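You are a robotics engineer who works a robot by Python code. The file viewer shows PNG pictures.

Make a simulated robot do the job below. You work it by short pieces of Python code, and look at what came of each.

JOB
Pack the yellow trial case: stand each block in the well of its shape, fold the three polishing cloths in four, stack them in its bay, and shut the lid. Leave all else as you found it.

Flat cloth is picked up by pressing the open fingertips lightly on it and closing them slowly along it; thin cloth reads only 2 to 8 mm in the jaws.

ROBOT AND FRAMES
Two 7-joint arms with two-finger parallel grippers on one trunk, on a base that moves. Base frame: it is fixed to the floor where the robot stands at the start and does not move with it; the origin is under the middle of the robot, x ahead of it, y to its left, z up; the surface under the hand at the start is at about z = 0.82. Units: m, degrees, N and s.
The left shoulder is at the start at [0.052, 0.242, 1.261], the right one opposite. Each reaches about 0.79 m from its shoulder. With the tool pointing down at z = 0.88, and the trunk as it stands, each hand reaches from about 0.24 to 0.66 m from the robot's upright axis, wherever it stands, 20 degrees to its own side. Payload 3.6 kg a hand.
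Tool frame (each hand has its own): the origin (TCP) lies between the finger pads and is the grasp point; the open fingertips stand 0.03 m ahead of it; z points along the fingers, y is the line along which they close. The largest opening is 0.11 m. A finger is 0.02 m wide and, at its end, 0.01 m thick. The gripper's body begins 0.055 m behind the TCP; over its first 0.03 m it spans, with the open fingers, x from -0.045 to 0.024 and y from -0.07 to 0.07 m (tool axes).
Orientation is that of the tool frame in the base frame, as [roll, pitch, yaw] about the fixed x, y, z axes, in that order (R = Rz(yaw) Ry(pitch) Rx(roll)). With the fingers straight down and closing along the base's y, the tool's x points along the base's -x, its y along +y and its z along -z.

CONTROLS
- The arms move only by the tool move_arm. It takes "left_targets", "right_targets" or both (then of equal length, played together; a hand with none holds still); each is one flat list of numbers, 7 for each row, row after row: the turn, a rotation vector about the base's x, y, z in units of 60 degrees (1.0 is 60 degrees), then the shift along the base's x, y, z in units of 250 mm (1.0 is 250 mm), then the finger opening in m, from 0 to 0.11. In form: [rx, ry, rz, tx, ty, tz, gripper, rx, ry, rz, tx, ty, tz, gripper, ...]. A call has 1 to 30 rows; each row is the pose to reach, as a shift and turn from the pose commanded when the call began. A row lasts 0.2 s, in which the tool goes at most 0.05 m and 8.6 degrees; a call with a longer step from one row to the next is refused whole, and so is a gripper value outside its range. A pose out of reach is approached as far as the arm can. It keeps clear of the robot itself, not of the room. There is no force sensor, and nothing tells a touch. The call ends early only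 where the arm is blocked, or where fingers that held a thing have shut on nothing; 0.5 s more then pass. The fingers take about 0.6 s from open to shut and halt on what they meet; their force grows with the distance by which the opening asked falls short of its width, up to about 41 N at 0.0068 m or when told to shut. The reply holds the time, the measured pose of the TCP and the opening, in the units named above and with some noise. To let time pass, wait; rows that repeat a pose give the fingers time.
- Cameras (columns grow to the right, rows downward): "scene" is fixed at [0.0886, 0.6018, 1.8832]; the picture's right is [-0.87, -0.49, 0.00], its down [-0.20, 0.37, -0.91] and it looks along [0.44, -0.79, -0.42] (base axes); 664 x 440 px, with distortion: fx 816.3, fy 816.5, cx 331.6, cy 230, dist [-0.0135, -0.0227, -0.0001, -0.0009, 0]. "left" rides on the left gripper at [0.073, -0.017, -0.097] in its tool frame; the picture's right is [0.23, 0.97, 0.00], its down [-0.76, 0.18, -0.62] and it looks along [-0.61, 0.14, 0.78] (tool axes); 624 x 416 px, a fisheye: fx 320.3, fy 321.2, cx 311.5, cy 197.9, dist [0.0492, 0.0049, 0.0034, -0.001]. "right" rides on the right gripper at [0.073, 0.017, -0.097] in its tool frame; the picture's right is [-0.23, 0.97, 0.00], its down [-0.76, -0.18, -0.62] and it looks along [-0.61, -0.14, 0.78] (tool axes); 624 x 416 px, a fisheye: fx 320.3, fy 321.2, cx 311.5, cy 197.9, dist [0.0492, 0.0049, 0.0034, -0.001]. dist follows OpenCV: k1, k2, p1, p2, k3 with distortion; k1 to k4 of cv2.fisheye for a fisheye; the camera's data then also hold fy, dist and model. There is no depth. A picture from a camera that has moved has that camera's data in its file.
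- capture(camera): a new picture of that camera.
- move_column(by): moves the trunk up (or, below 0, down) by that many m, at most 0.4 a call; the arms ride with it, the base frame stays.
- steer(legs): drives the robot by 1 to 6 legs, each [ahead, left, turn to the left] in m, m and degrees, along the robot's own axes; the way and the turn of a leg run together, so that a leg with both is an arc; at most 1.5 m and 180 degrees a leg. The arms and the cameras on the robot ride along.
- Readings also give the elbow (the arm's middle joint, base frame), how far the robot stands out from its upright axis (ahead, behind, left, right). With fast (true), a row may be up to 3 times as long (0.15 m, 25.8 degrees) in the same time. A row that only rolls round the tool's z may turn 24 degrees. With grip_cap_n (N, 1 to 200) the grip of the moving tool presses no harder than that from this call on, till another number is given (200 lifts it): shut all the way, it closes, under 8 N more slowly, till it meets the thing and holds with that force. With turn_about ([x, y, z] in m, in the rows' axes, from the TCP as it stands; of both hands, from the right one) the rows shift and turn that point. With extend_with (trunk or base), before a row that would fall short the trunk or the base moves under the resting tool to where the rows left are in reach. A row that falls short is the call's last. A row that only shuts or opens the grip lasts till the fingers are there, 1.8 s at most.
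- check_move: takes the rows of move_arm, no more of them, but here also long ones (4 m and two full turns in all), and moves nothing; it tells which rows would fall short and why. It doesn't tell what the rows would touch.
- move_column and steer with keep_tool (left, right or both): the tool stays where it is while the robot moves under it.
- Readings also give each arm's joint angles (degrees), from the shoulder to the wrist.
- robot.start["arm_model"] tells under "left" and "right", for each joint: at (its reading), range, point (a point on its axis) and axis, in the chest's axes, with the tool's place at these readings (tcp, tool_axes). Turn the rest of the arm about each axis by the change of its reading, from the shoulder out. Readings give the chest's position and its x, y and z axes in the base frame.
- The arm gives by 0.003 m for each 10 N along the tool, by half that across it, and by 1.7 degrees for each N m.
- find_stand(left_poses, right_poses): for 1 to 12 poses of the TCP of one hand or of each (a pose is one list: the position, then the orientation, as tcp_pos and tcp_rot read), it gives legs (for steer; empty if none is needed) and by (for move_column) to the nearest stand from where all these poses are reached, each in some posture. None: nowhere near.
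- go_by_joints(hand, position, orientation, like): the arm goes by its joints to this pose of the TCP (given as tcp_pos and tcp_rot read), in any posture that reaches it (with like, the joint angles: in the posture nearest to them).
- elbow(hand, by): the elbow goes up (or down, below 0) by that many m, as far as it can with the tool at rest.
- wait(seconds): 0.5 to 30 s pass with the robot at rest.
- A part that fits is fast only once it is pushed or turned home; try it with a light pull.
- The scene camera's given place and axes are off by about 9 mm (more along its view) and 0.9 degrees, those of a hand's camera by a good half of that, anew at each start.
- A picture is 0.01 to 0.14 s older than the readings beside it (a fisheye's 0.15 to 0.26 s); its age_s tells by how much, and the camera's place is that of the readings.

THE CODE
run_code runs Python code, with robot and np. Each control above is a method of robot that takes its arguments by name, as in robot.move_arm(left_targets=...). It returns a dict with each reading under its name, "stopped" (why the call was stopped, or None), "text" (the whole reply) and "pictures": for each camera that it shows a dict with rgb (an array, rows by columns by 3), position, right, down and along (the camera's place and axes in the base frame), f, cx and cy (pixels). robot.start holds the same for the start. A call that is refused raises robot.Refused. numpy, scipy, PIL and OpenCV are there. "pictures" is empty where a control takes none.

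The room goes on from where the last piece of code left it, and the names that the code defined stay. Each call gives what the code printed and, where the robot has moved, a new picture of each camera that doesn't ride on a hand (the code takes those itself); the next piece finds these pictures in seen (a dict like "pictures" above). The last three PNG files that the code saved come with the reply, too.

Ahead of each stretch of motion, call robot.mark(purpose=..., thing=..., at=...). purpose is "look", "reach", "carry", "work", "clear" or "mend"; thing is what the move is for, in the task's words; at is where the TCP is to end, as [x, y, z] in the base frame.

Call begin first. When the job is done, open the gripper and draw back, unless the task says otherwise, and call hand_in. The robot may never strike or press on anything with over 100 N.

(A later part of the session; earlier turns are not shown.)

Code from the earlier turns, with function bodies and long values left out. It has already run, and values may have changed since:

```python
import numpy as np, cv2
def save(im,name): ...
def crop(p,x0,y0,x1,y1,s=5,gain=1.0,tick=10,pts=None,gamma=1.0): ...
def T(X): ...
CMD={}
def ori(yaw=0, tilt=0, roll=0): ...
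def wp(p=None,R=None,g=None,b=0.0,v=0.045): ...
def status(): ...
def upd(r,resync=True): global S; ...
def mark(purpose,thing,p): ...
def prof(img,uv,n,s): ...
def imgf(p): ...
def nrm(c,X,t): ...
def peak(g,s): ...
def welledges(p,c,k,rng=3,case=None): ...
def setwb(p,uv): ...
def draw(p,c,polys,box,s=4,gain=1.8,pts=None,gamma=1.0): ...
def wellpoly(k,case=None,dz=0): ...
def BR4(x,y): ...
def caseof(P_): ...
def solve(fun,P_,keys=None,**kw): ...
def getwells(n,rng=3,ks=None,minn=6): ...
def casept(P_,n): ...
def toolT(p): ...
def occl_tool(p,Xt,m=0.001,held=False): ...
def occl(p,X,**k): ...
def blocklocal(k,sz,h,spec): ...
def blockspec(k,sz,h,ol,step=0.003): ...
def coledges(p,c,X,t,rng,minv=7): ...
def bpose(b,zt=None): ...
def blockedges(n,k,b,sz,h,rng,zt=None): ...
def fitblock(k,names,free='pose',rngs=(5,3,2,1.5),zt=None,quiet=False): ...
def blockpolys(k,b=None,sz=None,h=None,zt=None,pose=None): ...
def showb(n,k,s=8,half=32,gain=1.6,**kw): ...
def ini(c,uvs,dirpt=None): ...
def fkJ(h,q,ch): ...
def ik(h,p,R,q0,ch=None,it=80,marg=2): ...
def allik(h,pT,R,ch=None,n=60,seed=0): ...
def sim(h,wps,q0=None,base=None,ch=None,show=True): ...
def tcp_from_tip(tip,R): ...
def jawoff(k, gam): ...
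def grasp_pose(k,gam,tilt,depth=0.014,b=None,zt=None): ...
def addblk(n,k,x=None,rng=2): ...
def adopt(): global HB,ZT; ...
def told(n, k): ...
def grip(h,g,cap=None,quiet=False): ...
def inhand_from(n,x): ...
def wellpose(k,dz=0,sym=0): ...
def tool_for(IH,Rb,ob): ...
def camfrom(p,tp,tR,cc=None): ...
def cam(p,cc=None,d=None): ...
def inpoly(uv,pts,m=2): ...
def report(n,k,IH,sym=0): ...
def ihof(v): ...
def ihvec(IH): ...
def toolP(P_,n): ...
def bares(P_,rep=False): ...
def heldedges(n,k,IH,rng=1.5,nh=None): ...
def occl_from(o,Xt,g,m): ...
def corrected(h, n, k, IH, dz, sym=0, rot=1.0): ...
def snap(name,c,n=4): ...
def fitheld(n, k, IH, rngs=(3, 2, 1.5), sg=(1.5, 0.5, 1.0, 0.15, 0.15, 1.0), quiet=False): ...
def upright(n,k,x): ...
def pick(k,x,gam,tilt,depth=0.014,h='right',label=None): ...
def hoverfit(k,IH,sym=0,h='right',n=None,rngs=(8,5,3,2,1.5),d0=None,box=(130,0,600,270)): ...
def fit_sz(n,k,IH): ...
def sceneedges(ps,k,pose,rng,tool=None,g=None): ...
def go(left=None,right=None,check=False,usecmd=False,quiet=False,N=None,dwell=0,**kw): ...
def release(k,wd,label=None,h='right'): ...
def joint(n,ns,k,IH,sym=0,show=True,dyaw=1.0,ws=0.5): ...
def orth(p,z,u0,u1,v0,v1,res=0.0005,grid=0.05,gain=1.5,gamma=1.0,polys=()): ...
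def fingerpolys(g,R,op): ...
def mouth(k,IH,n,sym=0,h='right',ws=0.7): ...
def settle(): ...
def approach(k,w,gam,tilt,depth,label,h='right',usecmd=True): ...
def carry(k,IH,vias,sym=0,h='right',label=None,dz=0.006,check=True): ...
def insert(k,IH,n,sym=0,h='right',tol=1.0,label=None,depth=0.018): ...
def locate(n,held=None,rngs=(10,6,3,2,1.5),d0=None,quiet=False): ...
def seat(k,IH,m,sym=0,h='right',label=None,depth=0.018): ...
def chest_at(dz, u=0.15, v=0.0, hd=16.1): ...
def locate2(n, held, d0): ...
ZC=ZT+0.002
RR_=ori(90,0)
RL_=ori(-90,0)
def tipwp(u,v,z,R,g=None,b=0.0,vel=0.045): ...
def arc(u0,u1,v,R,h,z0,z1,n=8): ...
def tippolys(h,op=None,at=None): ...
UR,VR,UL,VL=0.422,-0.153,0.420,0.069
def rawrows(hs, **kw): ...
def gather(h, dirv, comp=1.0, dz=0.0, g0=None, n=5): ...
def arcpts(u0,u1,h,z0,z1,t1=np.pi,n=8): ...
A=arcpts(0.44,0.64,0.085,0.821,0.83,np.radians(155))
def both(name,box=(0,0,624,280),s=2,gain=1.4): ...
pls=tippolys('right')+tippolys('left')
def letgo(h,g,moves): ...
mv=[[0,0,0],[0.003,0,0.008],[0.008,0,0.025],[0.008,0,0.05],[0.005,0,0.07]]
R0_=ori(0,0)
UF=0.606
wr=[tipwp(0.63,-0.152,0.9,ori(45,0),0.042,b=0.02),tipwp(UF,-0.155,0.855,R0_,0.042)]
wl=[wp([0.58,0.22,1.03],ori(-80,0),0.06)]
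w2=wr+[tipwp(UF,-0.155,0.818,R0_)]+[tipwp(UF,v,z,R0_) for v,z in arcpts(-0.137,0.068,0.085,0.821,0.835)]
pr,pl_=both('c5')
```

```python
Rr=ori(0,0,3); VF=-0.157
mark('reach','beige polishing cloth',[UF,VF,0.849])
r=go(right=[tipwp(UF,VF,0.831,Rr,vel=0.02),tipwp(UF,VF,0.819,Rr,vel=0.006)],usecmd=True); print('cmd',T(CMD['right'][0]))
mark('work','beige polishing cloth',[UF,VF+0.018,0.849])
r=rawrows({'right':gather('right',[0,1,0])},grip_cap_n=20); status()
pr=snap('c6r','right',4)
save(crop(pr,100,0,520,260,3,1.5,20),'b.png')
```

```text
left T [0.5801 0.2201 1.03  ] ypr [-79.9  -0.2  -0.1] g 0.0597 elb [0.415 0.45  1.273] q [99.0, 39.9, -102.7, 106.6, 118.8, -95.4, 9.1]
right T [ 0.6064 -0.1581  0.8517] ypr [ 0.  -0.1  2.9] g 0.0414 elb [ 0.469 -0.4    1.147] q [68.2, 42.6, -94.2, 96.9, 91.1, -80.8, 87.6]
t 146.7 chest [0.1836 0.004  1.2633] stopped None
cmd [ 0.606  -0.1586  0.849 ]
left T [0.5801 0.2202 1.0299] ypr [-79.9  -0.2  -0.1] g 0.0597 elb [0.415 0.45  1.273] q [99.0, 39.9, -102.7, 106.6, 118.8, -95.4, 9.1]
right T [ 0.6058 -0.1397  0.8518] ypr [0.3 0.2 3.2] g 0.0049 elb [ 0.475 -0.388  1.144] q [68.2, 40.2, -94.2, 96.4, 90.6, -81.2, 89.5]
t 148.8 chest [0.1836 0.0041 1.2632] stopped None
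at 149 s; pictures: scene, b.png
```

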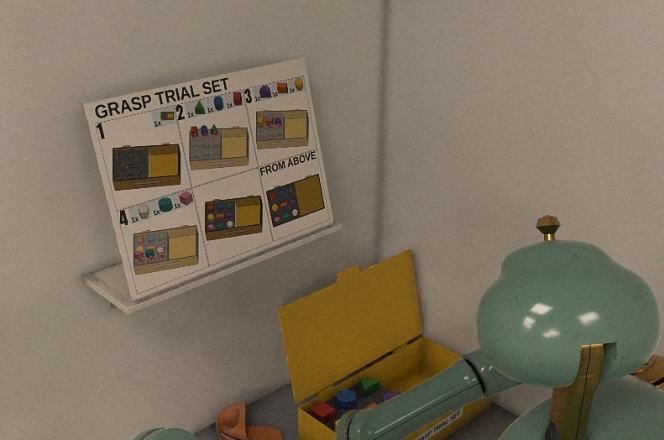

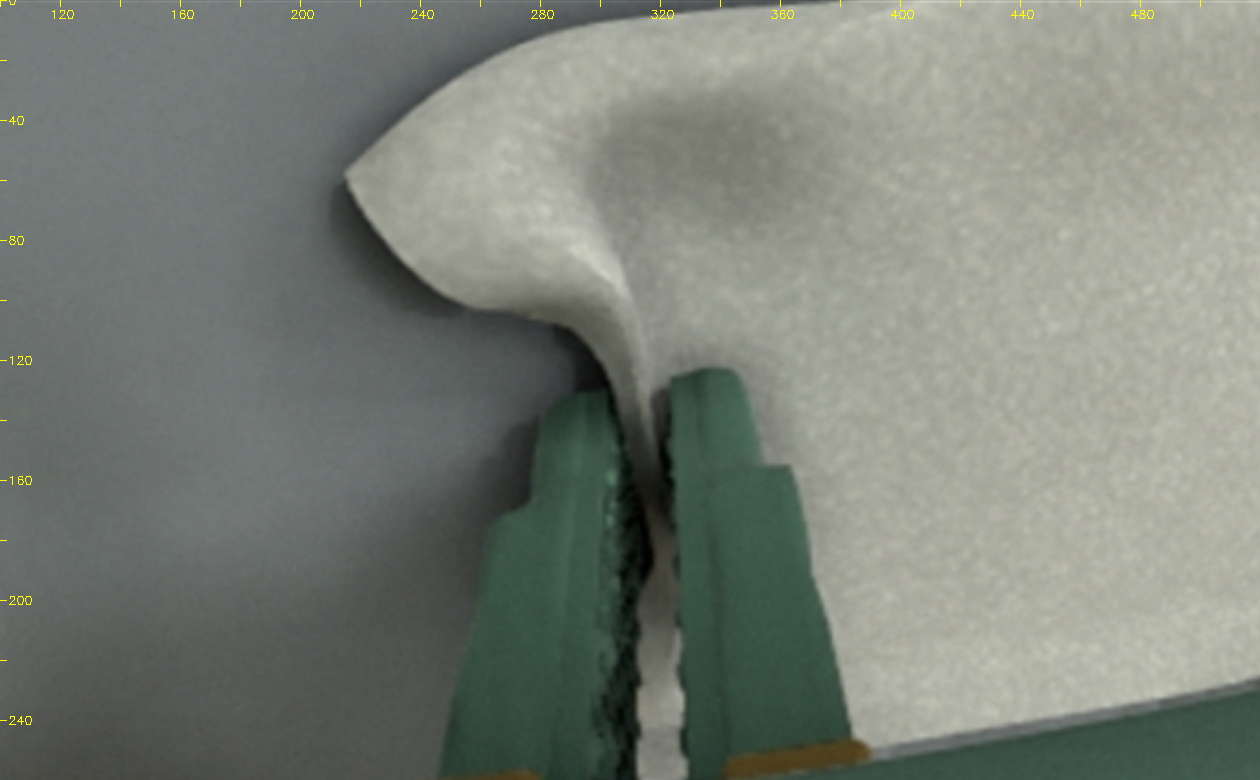

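```python
A=arcpts(-0.138,0.064,0.09,0.823,0.838,np.radians(152))
w=[tipwp(UF+0.002,v,z,R0_ if i>1 else Rr,vel=0.025) for i,(v,z) in enumerate(A)]
if go(right=w+[tipwp(UF,0.07,0.835,R0_)],check=True):
    mark('work','beige polishing cloth',w[-1]['p'])
    r=go(right=w,usecmd=True); settle()
    pr,pl_=both('c7')
    save(np.hstack([orth(pl_,ZC,0.5,0.72,-0.12,0.14,res=0.0004,gain=1.2,grid=0.02),orth(pr,ZC,0.5,0.72,-0.12,0.14,res=0.0004,gain=1.2,grid=0.02,polys=tippolys('right'))]),'a.png')
```

```text
13 rows: every row is in reach
left T [0.5804 0.2202 1.0298] ypr [-80.   -0.2  -0.1] g 0.0597 elb [0.415 0.45  1.273] q [99.0, 39.9, -102.7, 106.6, 118.9, -95.4, 9.1]
right T [0.6076 0.0526 0.9084] ypr [ 0.3 -0.  -0.1] g 0.0049 elb [ 0.526 -0.217  1.165] q [77.5, 8.0, -96.2, 78.3, 102.6, -93.8, 106.9]
t 151.7 chest [0.1841 0.0041 1.2632] stopped None
at 152 s; pictures: scene, b.png, a.png
```

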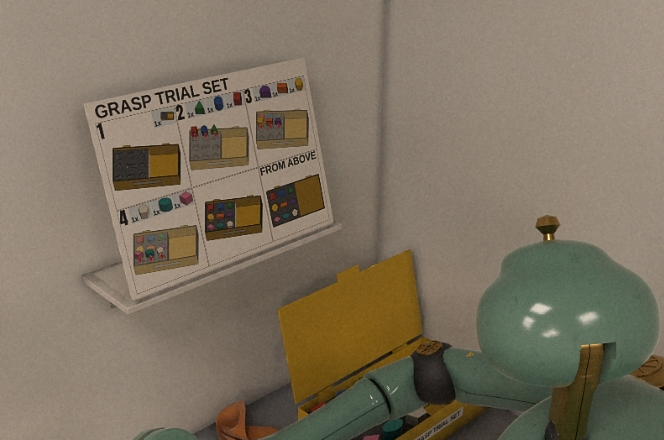

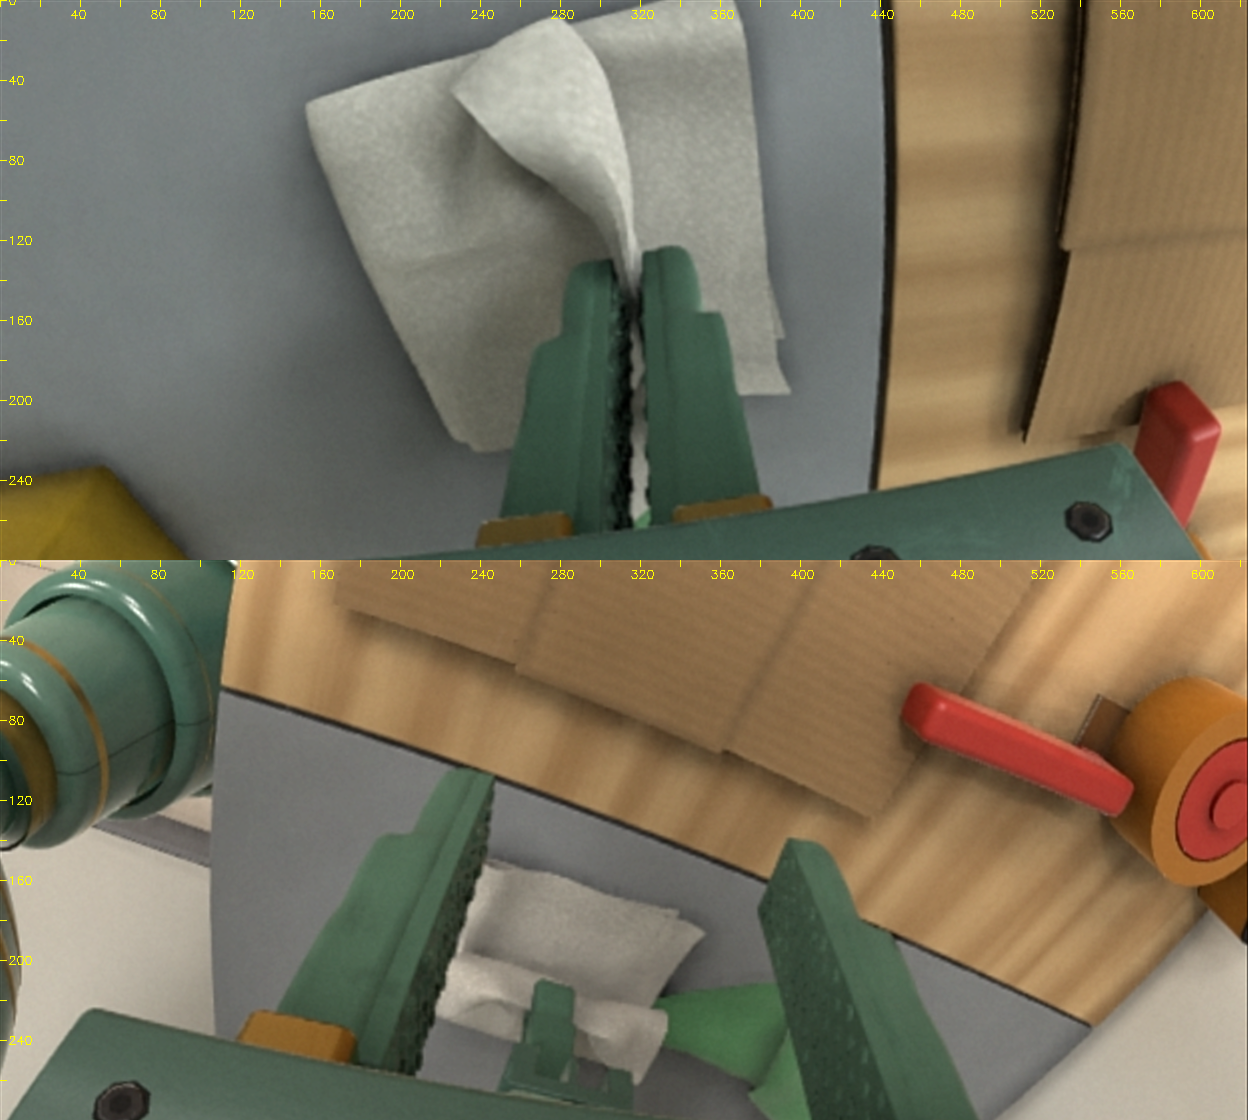

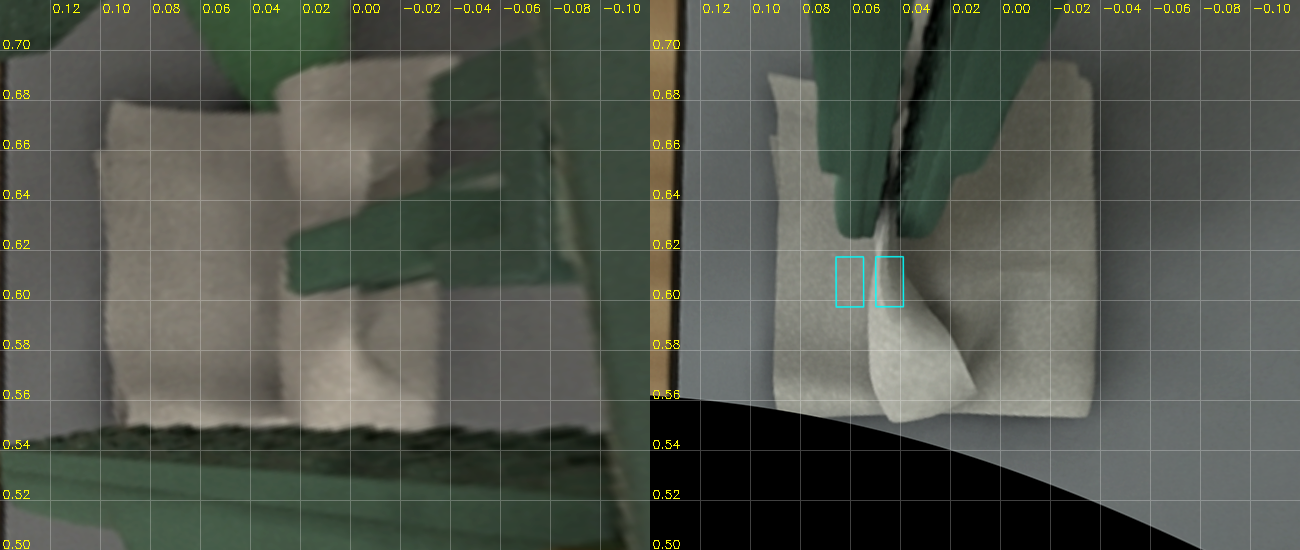

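```python
Rp=ori(0,0,-14)
w=[tipwp(UF+0.002,0.064,0.834,Rp,vel=0.015)]
wl=[wp([0.56,0.27,1.05],ori(-80,0),0.06)]
if go(right=w,left=wl,check=True):
    mark('work','beige polishing cloth',w[-1]['p'])
    r=go(right=w,left=wl,usecmd=True,quiet=True)
    mark('clear','beige polishing cloth',[UF,0.075,0.93])
    p0=T(CMD['right'][0])
    r=rawrows({'right':[(p0+[0,0,0.001],Rp,0.035),(p0+[0,0,0.002],Rp,0.035),(p0+[0,0.005,0.009],Rp,0.035),(p0+[0,0.013,0.025],ori(0,0,-10),0.035),(p0+[0,0.012,0.05],ori(0,0,-4),0.04),(p0+[0,0.006,0.065],ori(0,0,0),0.045)]}); settle(); status()
    pr,pl_=both('c8')
    save(np.hstack([orth(pl_,ZC+0.005,0.5,0.72,-0.12,0.14,res=0.0004,gain=1.2,grid=0.02),orth(pr,ZC+0.005,0.5,0.72,-0.12,0.14,res=0.0004,gain=1.2,grid=0.02,polys=tippolys('right'))]),'a.png')
```

```text
5 rows: every row is in reach
left T [0.5605 0.2703 1.0498] ypr [-79.9  -0.2  -0.1] g 0.0597 elb [0.376 0.488 1.282] q [101.8, 49.8, -102.4, 112.0, 121.4, -98.3, 5.8]
right T [0.6077 0.0783 0.9288] ypr [ 0.  -0.1 -0.3] g 0.0448 elb [ 0.527 -0.194  1.175] q [79.4, 3.7, -95.1, 75.1, 105.5, -96.6, 108.6]
t 156.0 chest [0.184  0.0043 1.2632] stopped None
at 156 s; pictures: scene, b.png, a.png
```

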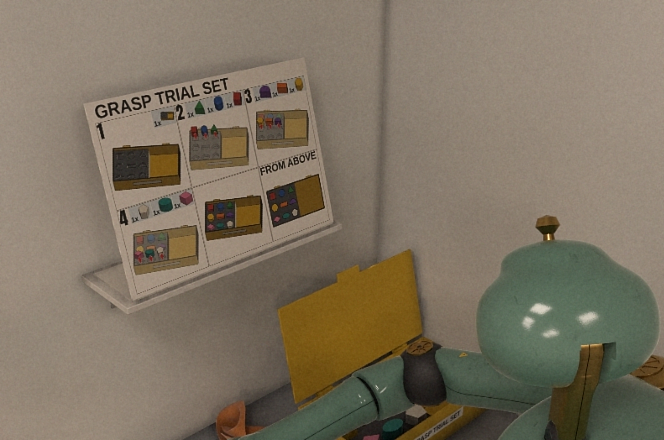

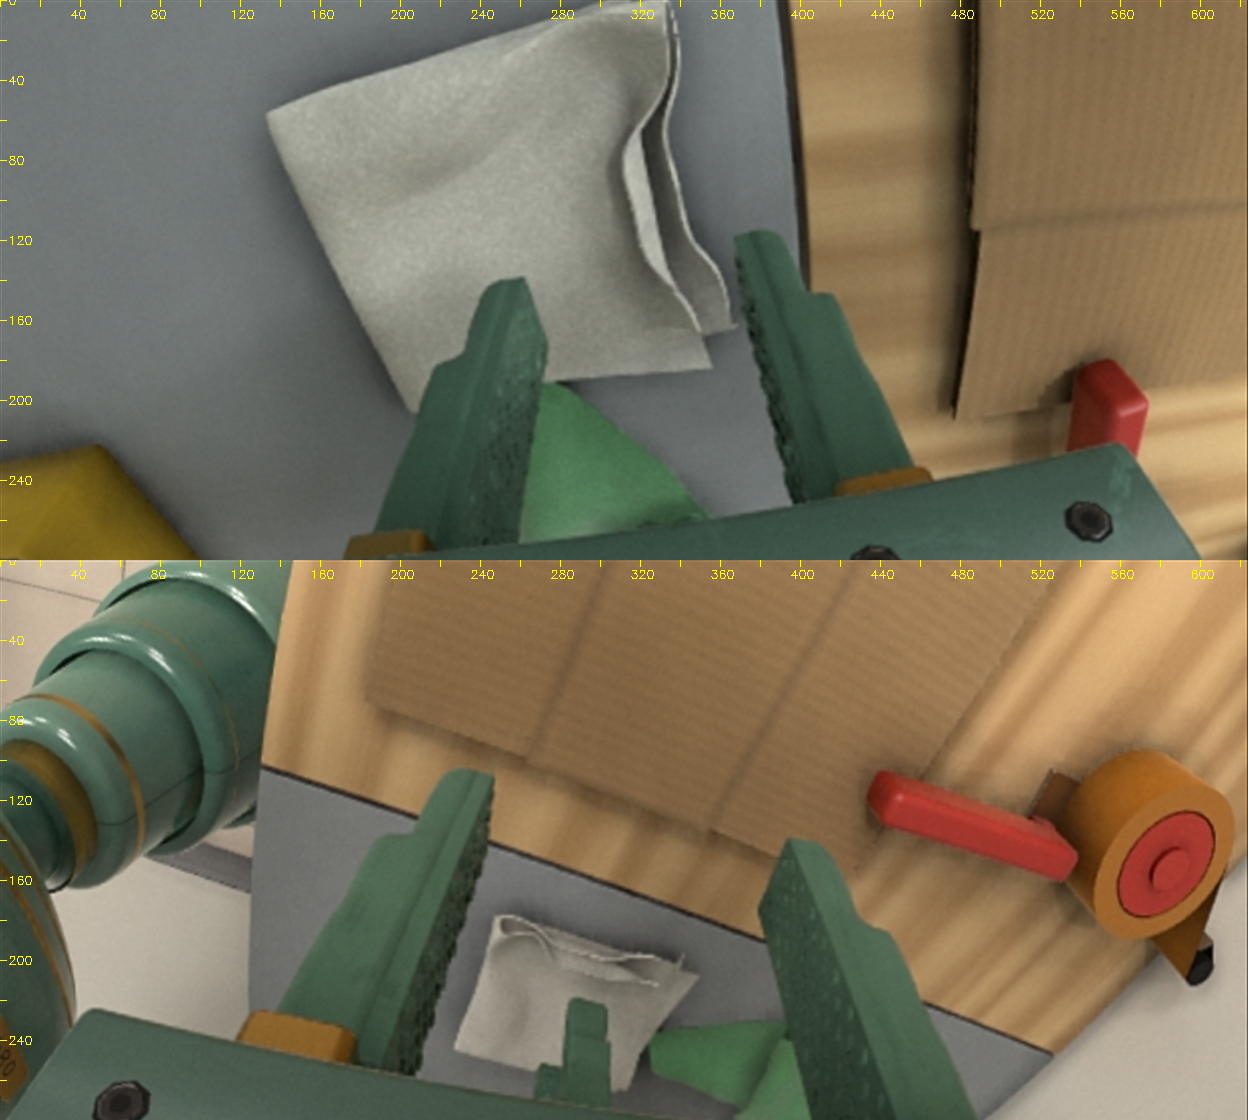

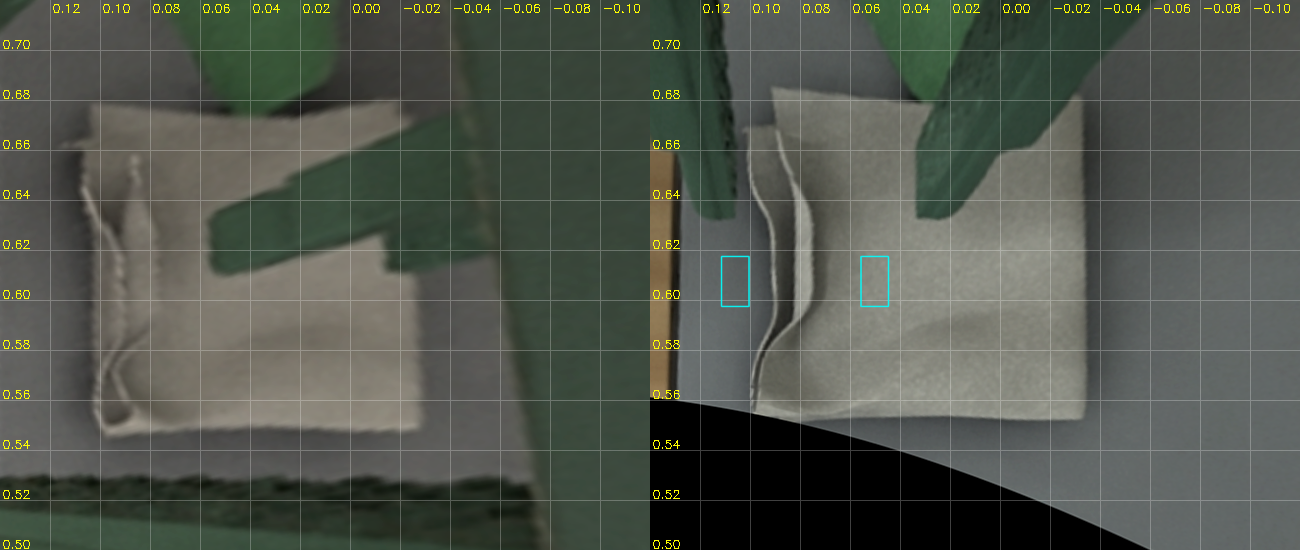

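```python
mark('reach','beige polishing cloth',[0.608,0.085,0.85])
upd(robot.move_column(by=-0.11,keep_tool='both')); status()
Rk=ori(0,0,-7); UK,VK=0.612,0.085
wpick=[tipwp(UK,VK,0.86,Rk,0.046),tipwp(UK,VK,0.8215,Rk)]
UB=0.768
wcar=[tipwp(UK,0.05,0.88,R0_,b=0.03),tipwp(UK,0.0,0.98,R0_,b=0.05),tipwp(0.68,-0.3,1.05,R0_,b=0.08),tipwp(UB,-0.53,1.03,ori(0,0,-18))]
wlay=[tipwp(UB,-0.56,0.94,ori(0,0,-25)),tipwp(UB,-0.52,0.885,ori(0,0,-20)),tipwp(UB,-0.475,0.842,ori(0,0,-5))]
go(right=wpick+wcar+wlay,check=True); sim('right',wpick); sim('right',wpick+wcar); sim('right',wpick+wcar+wlay[:1]); sim('right',wpick+wcar+wlay)
```

```text
left T [0.5609 0.2706 1.0503] ypr [-79.9  -0.1  -0.1] g 0.0597 elb [0.383 0.499 1.231] q [124.1, 52.2, -101.1, 117.3, 142.1, -110.3, 13.5]
right T [0.6081 0.0782 0.9297] ypr [ 0. -0.  0.] g 0.0448 elb [ 0.574 -0.209  1.136] q [98.1, 7.4, -92.6, 90.4, 121.1, -105.6, 122.5]
t 158.2 chest [0.2173 0.0074 1.1527] stopped None
25 rows: every row is in reach
sim err 0.0 q [  91.   -0.  -98.   78.  115. -105.  119.] elbow [ 0.564 -0.169  1.094] min v -0.185
sim err 0.0001 q [ 104.   55.  -76.   53.  112. -133.   47.] elbow [ 0.487 -0.448  1.17 ] min v -0.474
sim err 0.0001 q [  93.   57.  -78.   55.   96. -115.   40.] elbow [ 0.479 -0.456  1.131] min v -0.473
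sim err 0.0001 q [  82.   55.  -74.   54.  108. -102.   37.] elbow [ 0.48  -0.448  1.094] min v -0.474
at 158 s; pictures: scene
```

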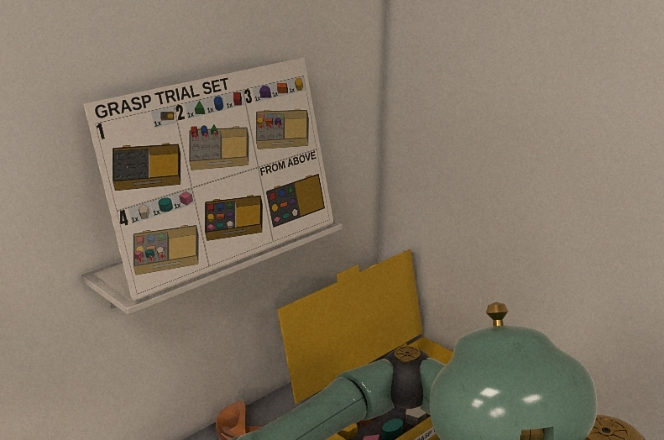

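```python
mark('reach','folded beige cloth',[UK,VK,0.852])
r=go(right=[tipwp(UK,VK,0.862,Rk,0.046,vel=0.03),tipwp(UK,VK,0.834,Rk,vel=0.015),tipwp(UK,VK,0.822,Rk,vel=0.006)]); print('cmd',T(CMD['right'][0]))
pr=snap('c9r','right',2)
r=rawrows({'right':gather('right',[0,-1,0],comp=0.9)},grip_cap_n=20); status()
pr2,pl_=both('c10')
save(np.vstack([crop(pr,100,0,520,230,3,1.5,20),crop(pr2,100,0,520,230,3,1.5,20)]),'a.png')
```

```text
left T [0.56   0.2698 1.0509] ypr [-79.9  -0.1  -0.1] g 0.0597 elb [0.383 0.499 1.231] q [124.0, 52.2, -101.1, 117.3, 142.0, -110.2, 13.5]
right T [0.6116 0.088  0.8544] ypr [ 0.1 -0.2 -6.8] g 0.0445 elb [ 0.564 -0.17   1.097] q [91.5, -0.1, -98.6, 78.6, 115.6, -104.8, 119.0]
t 159.8 chest [0.2158 0.0071 1.1532] stopped None
cmd [0.612  0.0887 0.8518]
left T [0.5599 0.2706 1.0504] ypr [-79.9  -0.1  -0.1] g 0.0597 elb [0.383 0.499 1.23 ] q [124.0, 52.2, -101.1, 117.3, 142.0, -110.2, 13.5]
right T [0.6123 0.0707 0.855 ] ypr [ 0.  -0.1 -6.9] g 0.0076 elb [ 0.568 -0.187  1.1  ] q [92.0, 3.3, -99.0, 82.6, 115.5, -104.6, 119.6]
t 161.8 chest [0.216  0.0077 1.153 ] stopped None
at 162 s; pictures: scene, b.png, a.png
```

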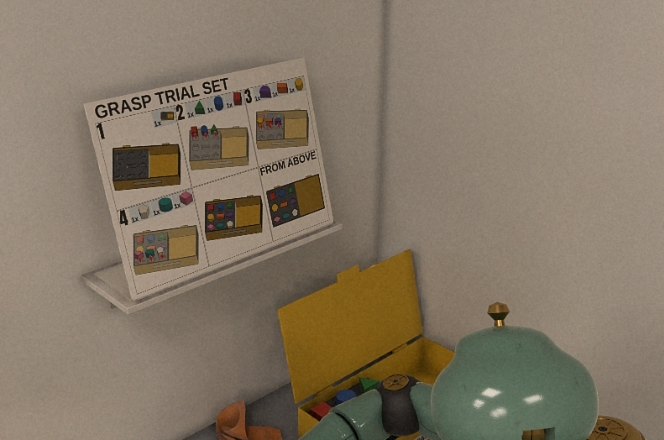

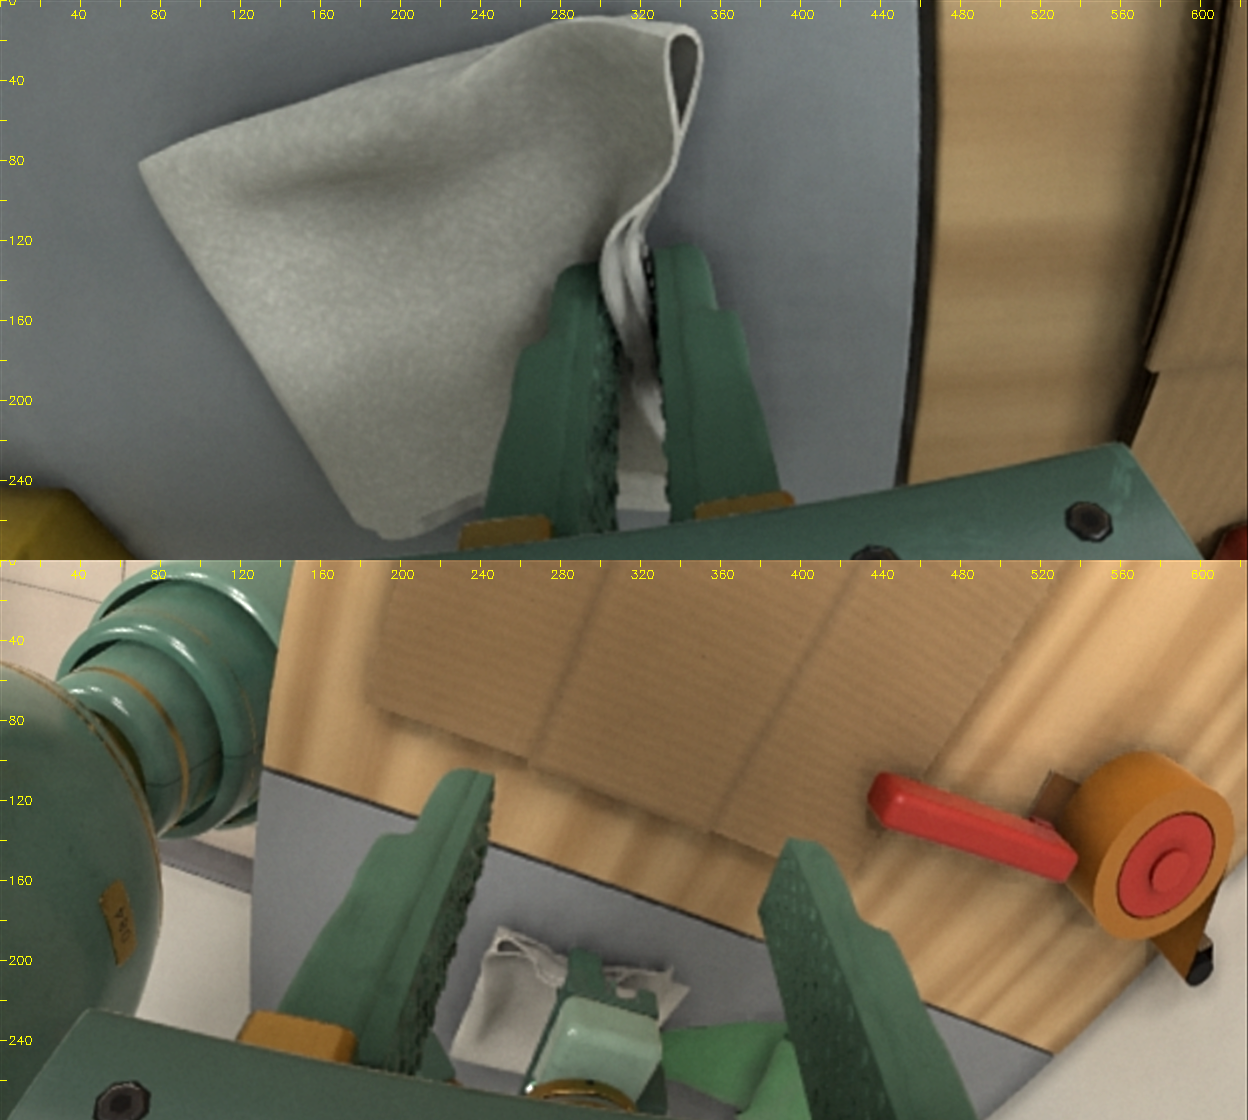

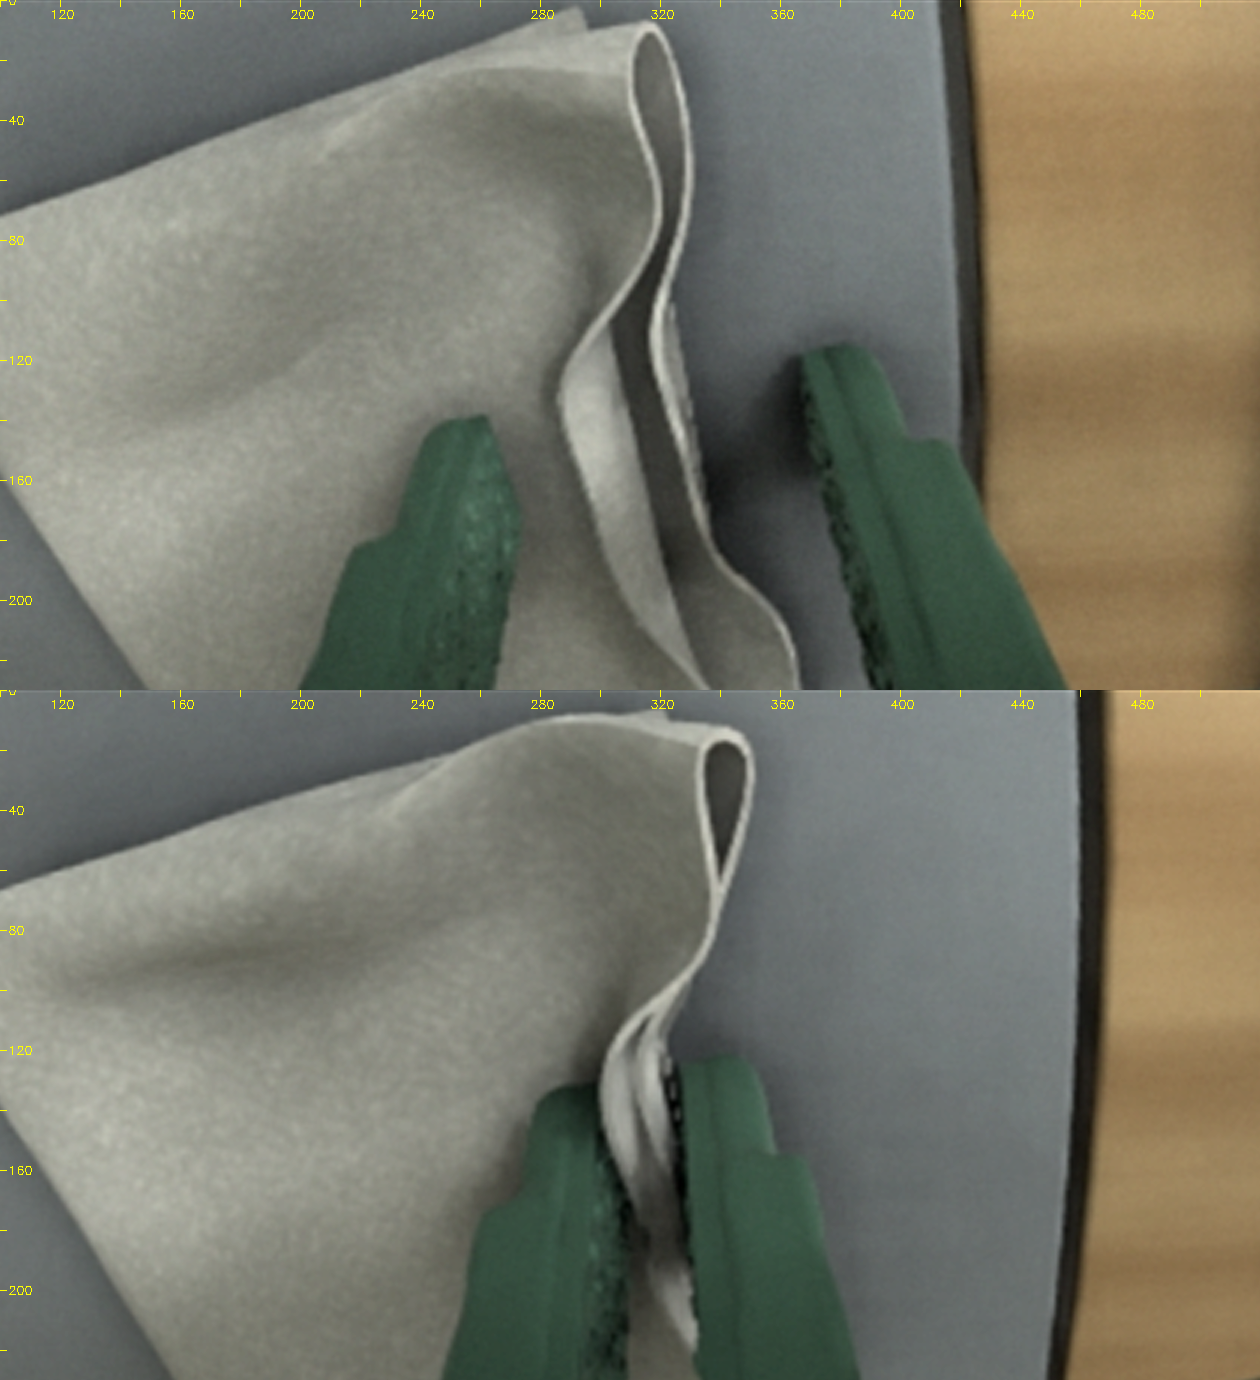

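```python
mark('carry','folded beige cloth',[UK,0.045,0.915])
r=go(right=[tipwp(UK,0.063,0.85,ori(0,0,-5),b=0.01,vel=0.02),tipwp(UK,0.045,0.885,ori(0,0,-3),vel=0.025)],usecmd=True); settle()
pr,pl_=both('c11')
save(crop(pl_,220,150,380,270,7,1.5),'a.png')
```

```text
left T [0.5606 0.2704 1.0503] ypr [-79.9  -0.1  -0.1] g 0.0597 elb [0.383 0.499 1.23 ] q [124.1, 52.2, -101.1, 117.3, 142.1, -110.3, 13.5]
right T [0.6115 0.046  0.9144] ypr [ 0.1 -0.1 -3.2] g 0.003 elb [ 0.575 -0.229  1.133] q [97.8, 11.1, -95.0, 93.2, 120.9, -106.5, 122.2]
t 163.4 chest [0.2168 0.0075 1.1528] stopped None
at 164 s; pictures: scene, b.png, a.png
```

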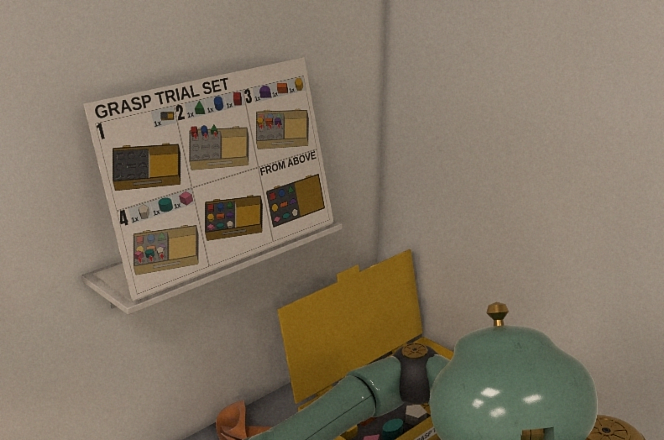

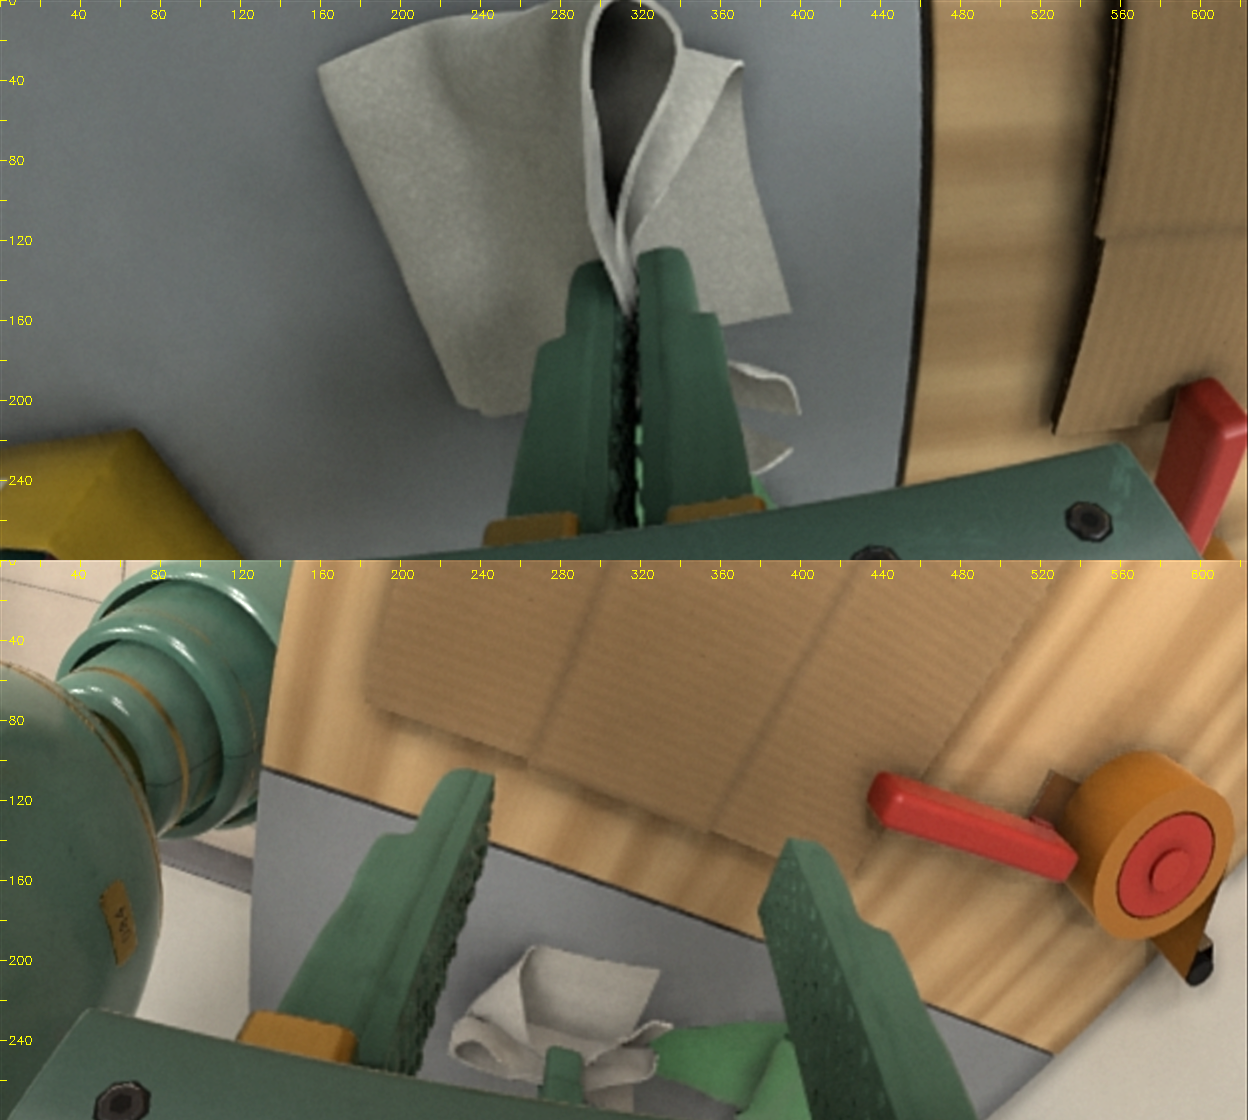

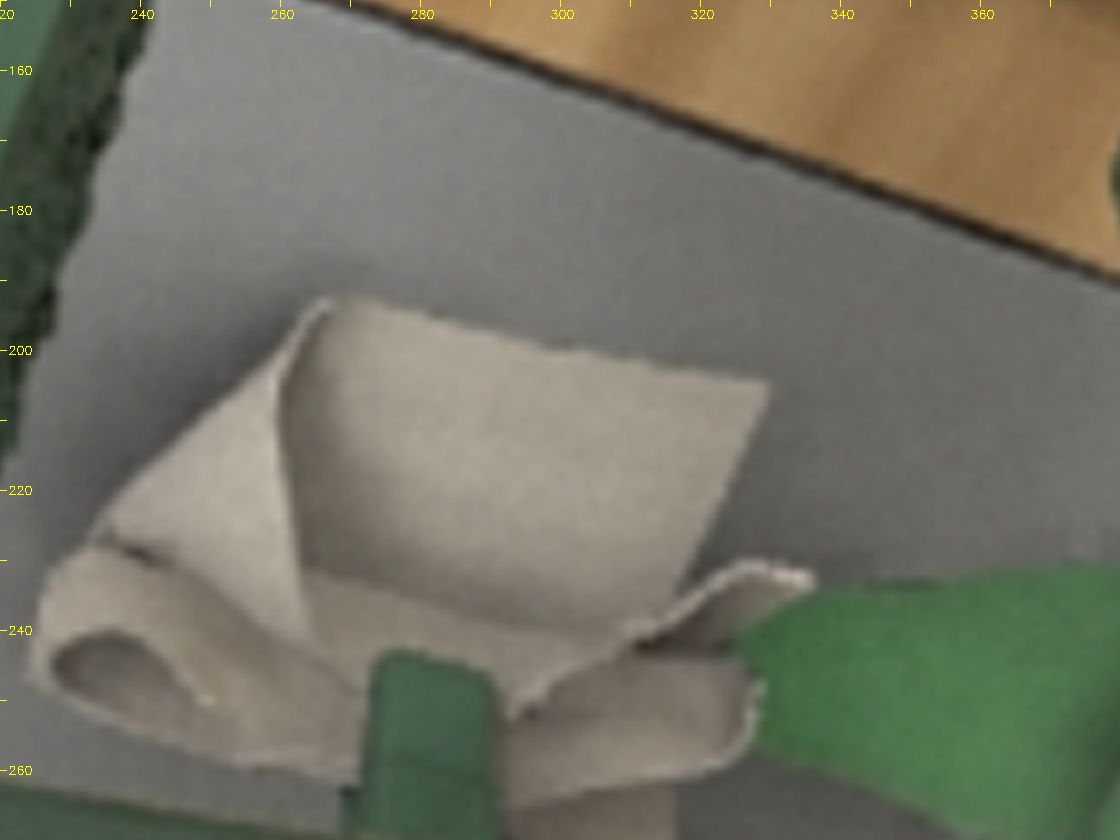

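```python
Rp=ori(0,0,-16)
mark('mend','folded beige cloth',[UK,0.07,0.862])
r=go(right=[tipwp(UK,0.06,0.855,ori(0,0,-10),b=0.01,vel=0.02),tipwp(UK,0.064,0.833,Rp,vel=0.012)],usecmd=True,quiet=True)
p0=T(CMD['right'][0])
r=rawrows({'right':[(p0+[0,0.008,0.002],Rp,0.025),(p0+[0,0.012,0.0],Rp,0.03),(p0+[0,0.024,-0.003],Rp,0.03),(p0+[0,0.038,-0.004],Rp,0.03),(p0+[0,0.048,0.0],Rp,0.03),(p0+[0,0.048,0.022],ori(0,0,-10),0.035),(p0+[0,0.02,0.05],ori(0,0,-4),0.045),(p0+[0,-0.02,0.06],ori(0,0,0),0.05),(p0+[0,-0.06,0.055],ori(0,0,4),0.055),(p0+[0,-0.085,0.05],ori(0,0,6),0.055)]}); settle(); status()
pr,pl_=both('c12')
save(np.hstack([orth(pl_,ZC+0.005,0.5,0.72,-0.12,0.14,res=0.0004,gain=1.2,grid=0.02),orth(pr,ZC+0.005,0.5,0.72,-0.12,0.14,res=0.0004,gain=1.2,grid=0.02,polys=tippolys('right'))]),'a.png')
```

```text
left T [0.5607 0.2705 1.0502] ypr [-79.9  -0.1  -0.1] g 0.0597 elb [0.383 0.499 1.23 ] q [124.2, 52.2, -101.1, 117.3, 142.2, -110.3, 13.5]
right T [ 0.6117 -0.0134  0.9105] ypr [ 0. -0.  6.] g 0.0551 elb [ 0.56  -0.318  1.113] q [93.2, 27.5, -90.5, 106.9, 113.6, -98.9, 115.9]
t 168.5 chest [0.217  0.0076 1.1523] stopped None
at 168 s; pictures: scene, b.png, a.png
```

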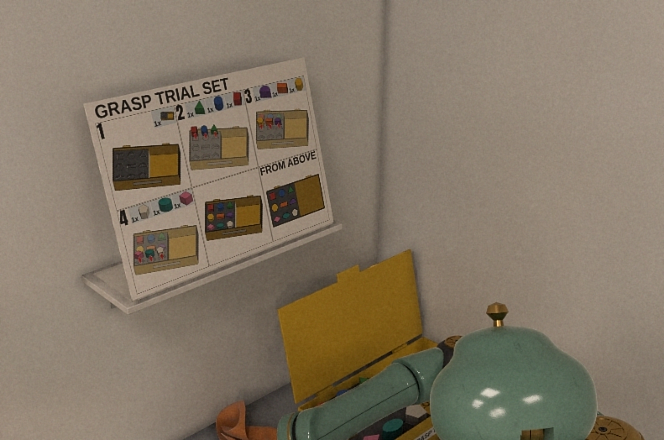

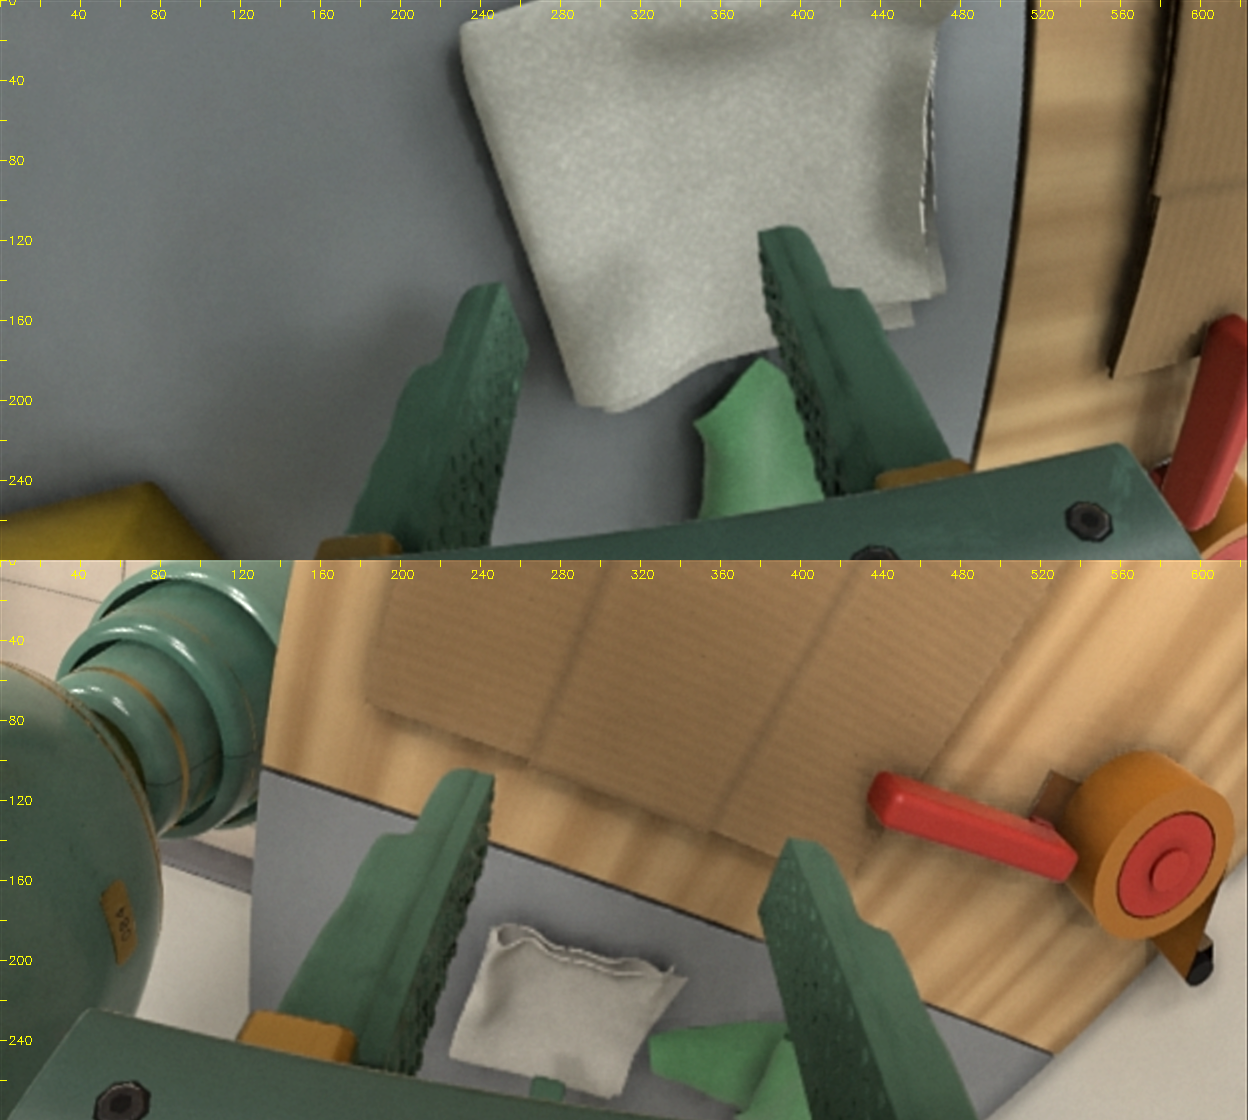

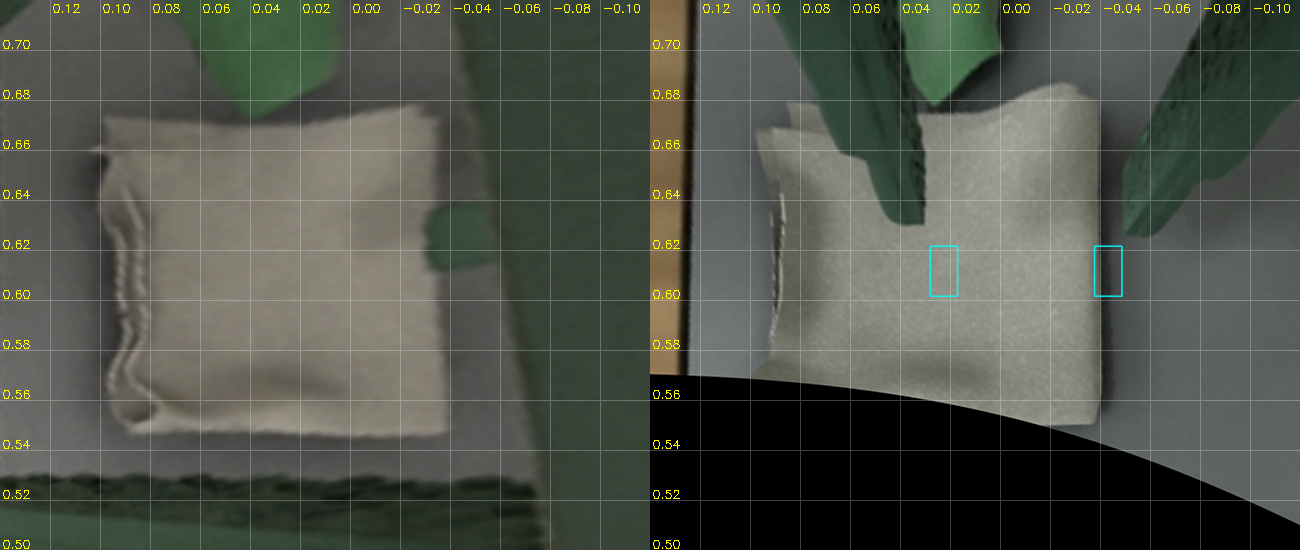

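```python
Rk=ori(0,0,5); UK,VK=0.612,-0.022
mark('reach','folded beige cloth',[UK,VK,0.852])
r=go(right=[tipwp(UK,VK,0.86,Rk,0.048,vel=0.03),tipwp(UK,VK,0.834,Rk,vel=0.015),tipwp(UK,VK,0.8225,Rk,vel=0.006)],usecmd=True); print('cmd',T(CMD['right'][0]))
r=rawrows({'right':gather('right',[0,1,0],comp=0.9)},grip_cap_n=20); status()
pr=snap('c13r','right',2)
save(crop(pr,100,0,520,260,3,1.5,20),'a.png')
```

```text
left T [0.5601 0.2703 1.0505] ypr [-79.9  -0.1  -0.1] g 0.0597 elb [0.383 0.499 1.23 ] q [124.2, 52.2, -101.1, 117.3, 142.1, -110.3, 13.5]
right T [ 0.6116 -0.0245  0.8534] ypr [ 0.  -0.   5.1] g 0.0483 elb [ 0.553 -0.323  1.078] q [86.4, 28.3, -92.6, 105.1, 104.8, -95.0, 112.4]
t 169.9 chest [0.2163 0.0074 1.1524] stopped None
cmd [ 0.612  -0.0246  0.8524]
left T [0.5603 0.2703 1.0503] ypr [-79.9  -0.1  -0.1] g 0.0597 elb [0.383 0.499 1.23 ] q [124.0, 52.2, -101.1, 117.3, 142.0, -110.2, 13.4]
right T [ 0.6122 -0.0055  0.8533] ypr [ 0.1 -0.1  5.1] g 0.0114 elb [ 0.556 -0.305  1.074] q [85.6, 24.9, -91.6, 102.4, 105.0, -96.3, 113.4]
t 171.7 chest [0.2163 0.0073 1.1531] stopped None
at 172 s; pictures: scene, a.png
```

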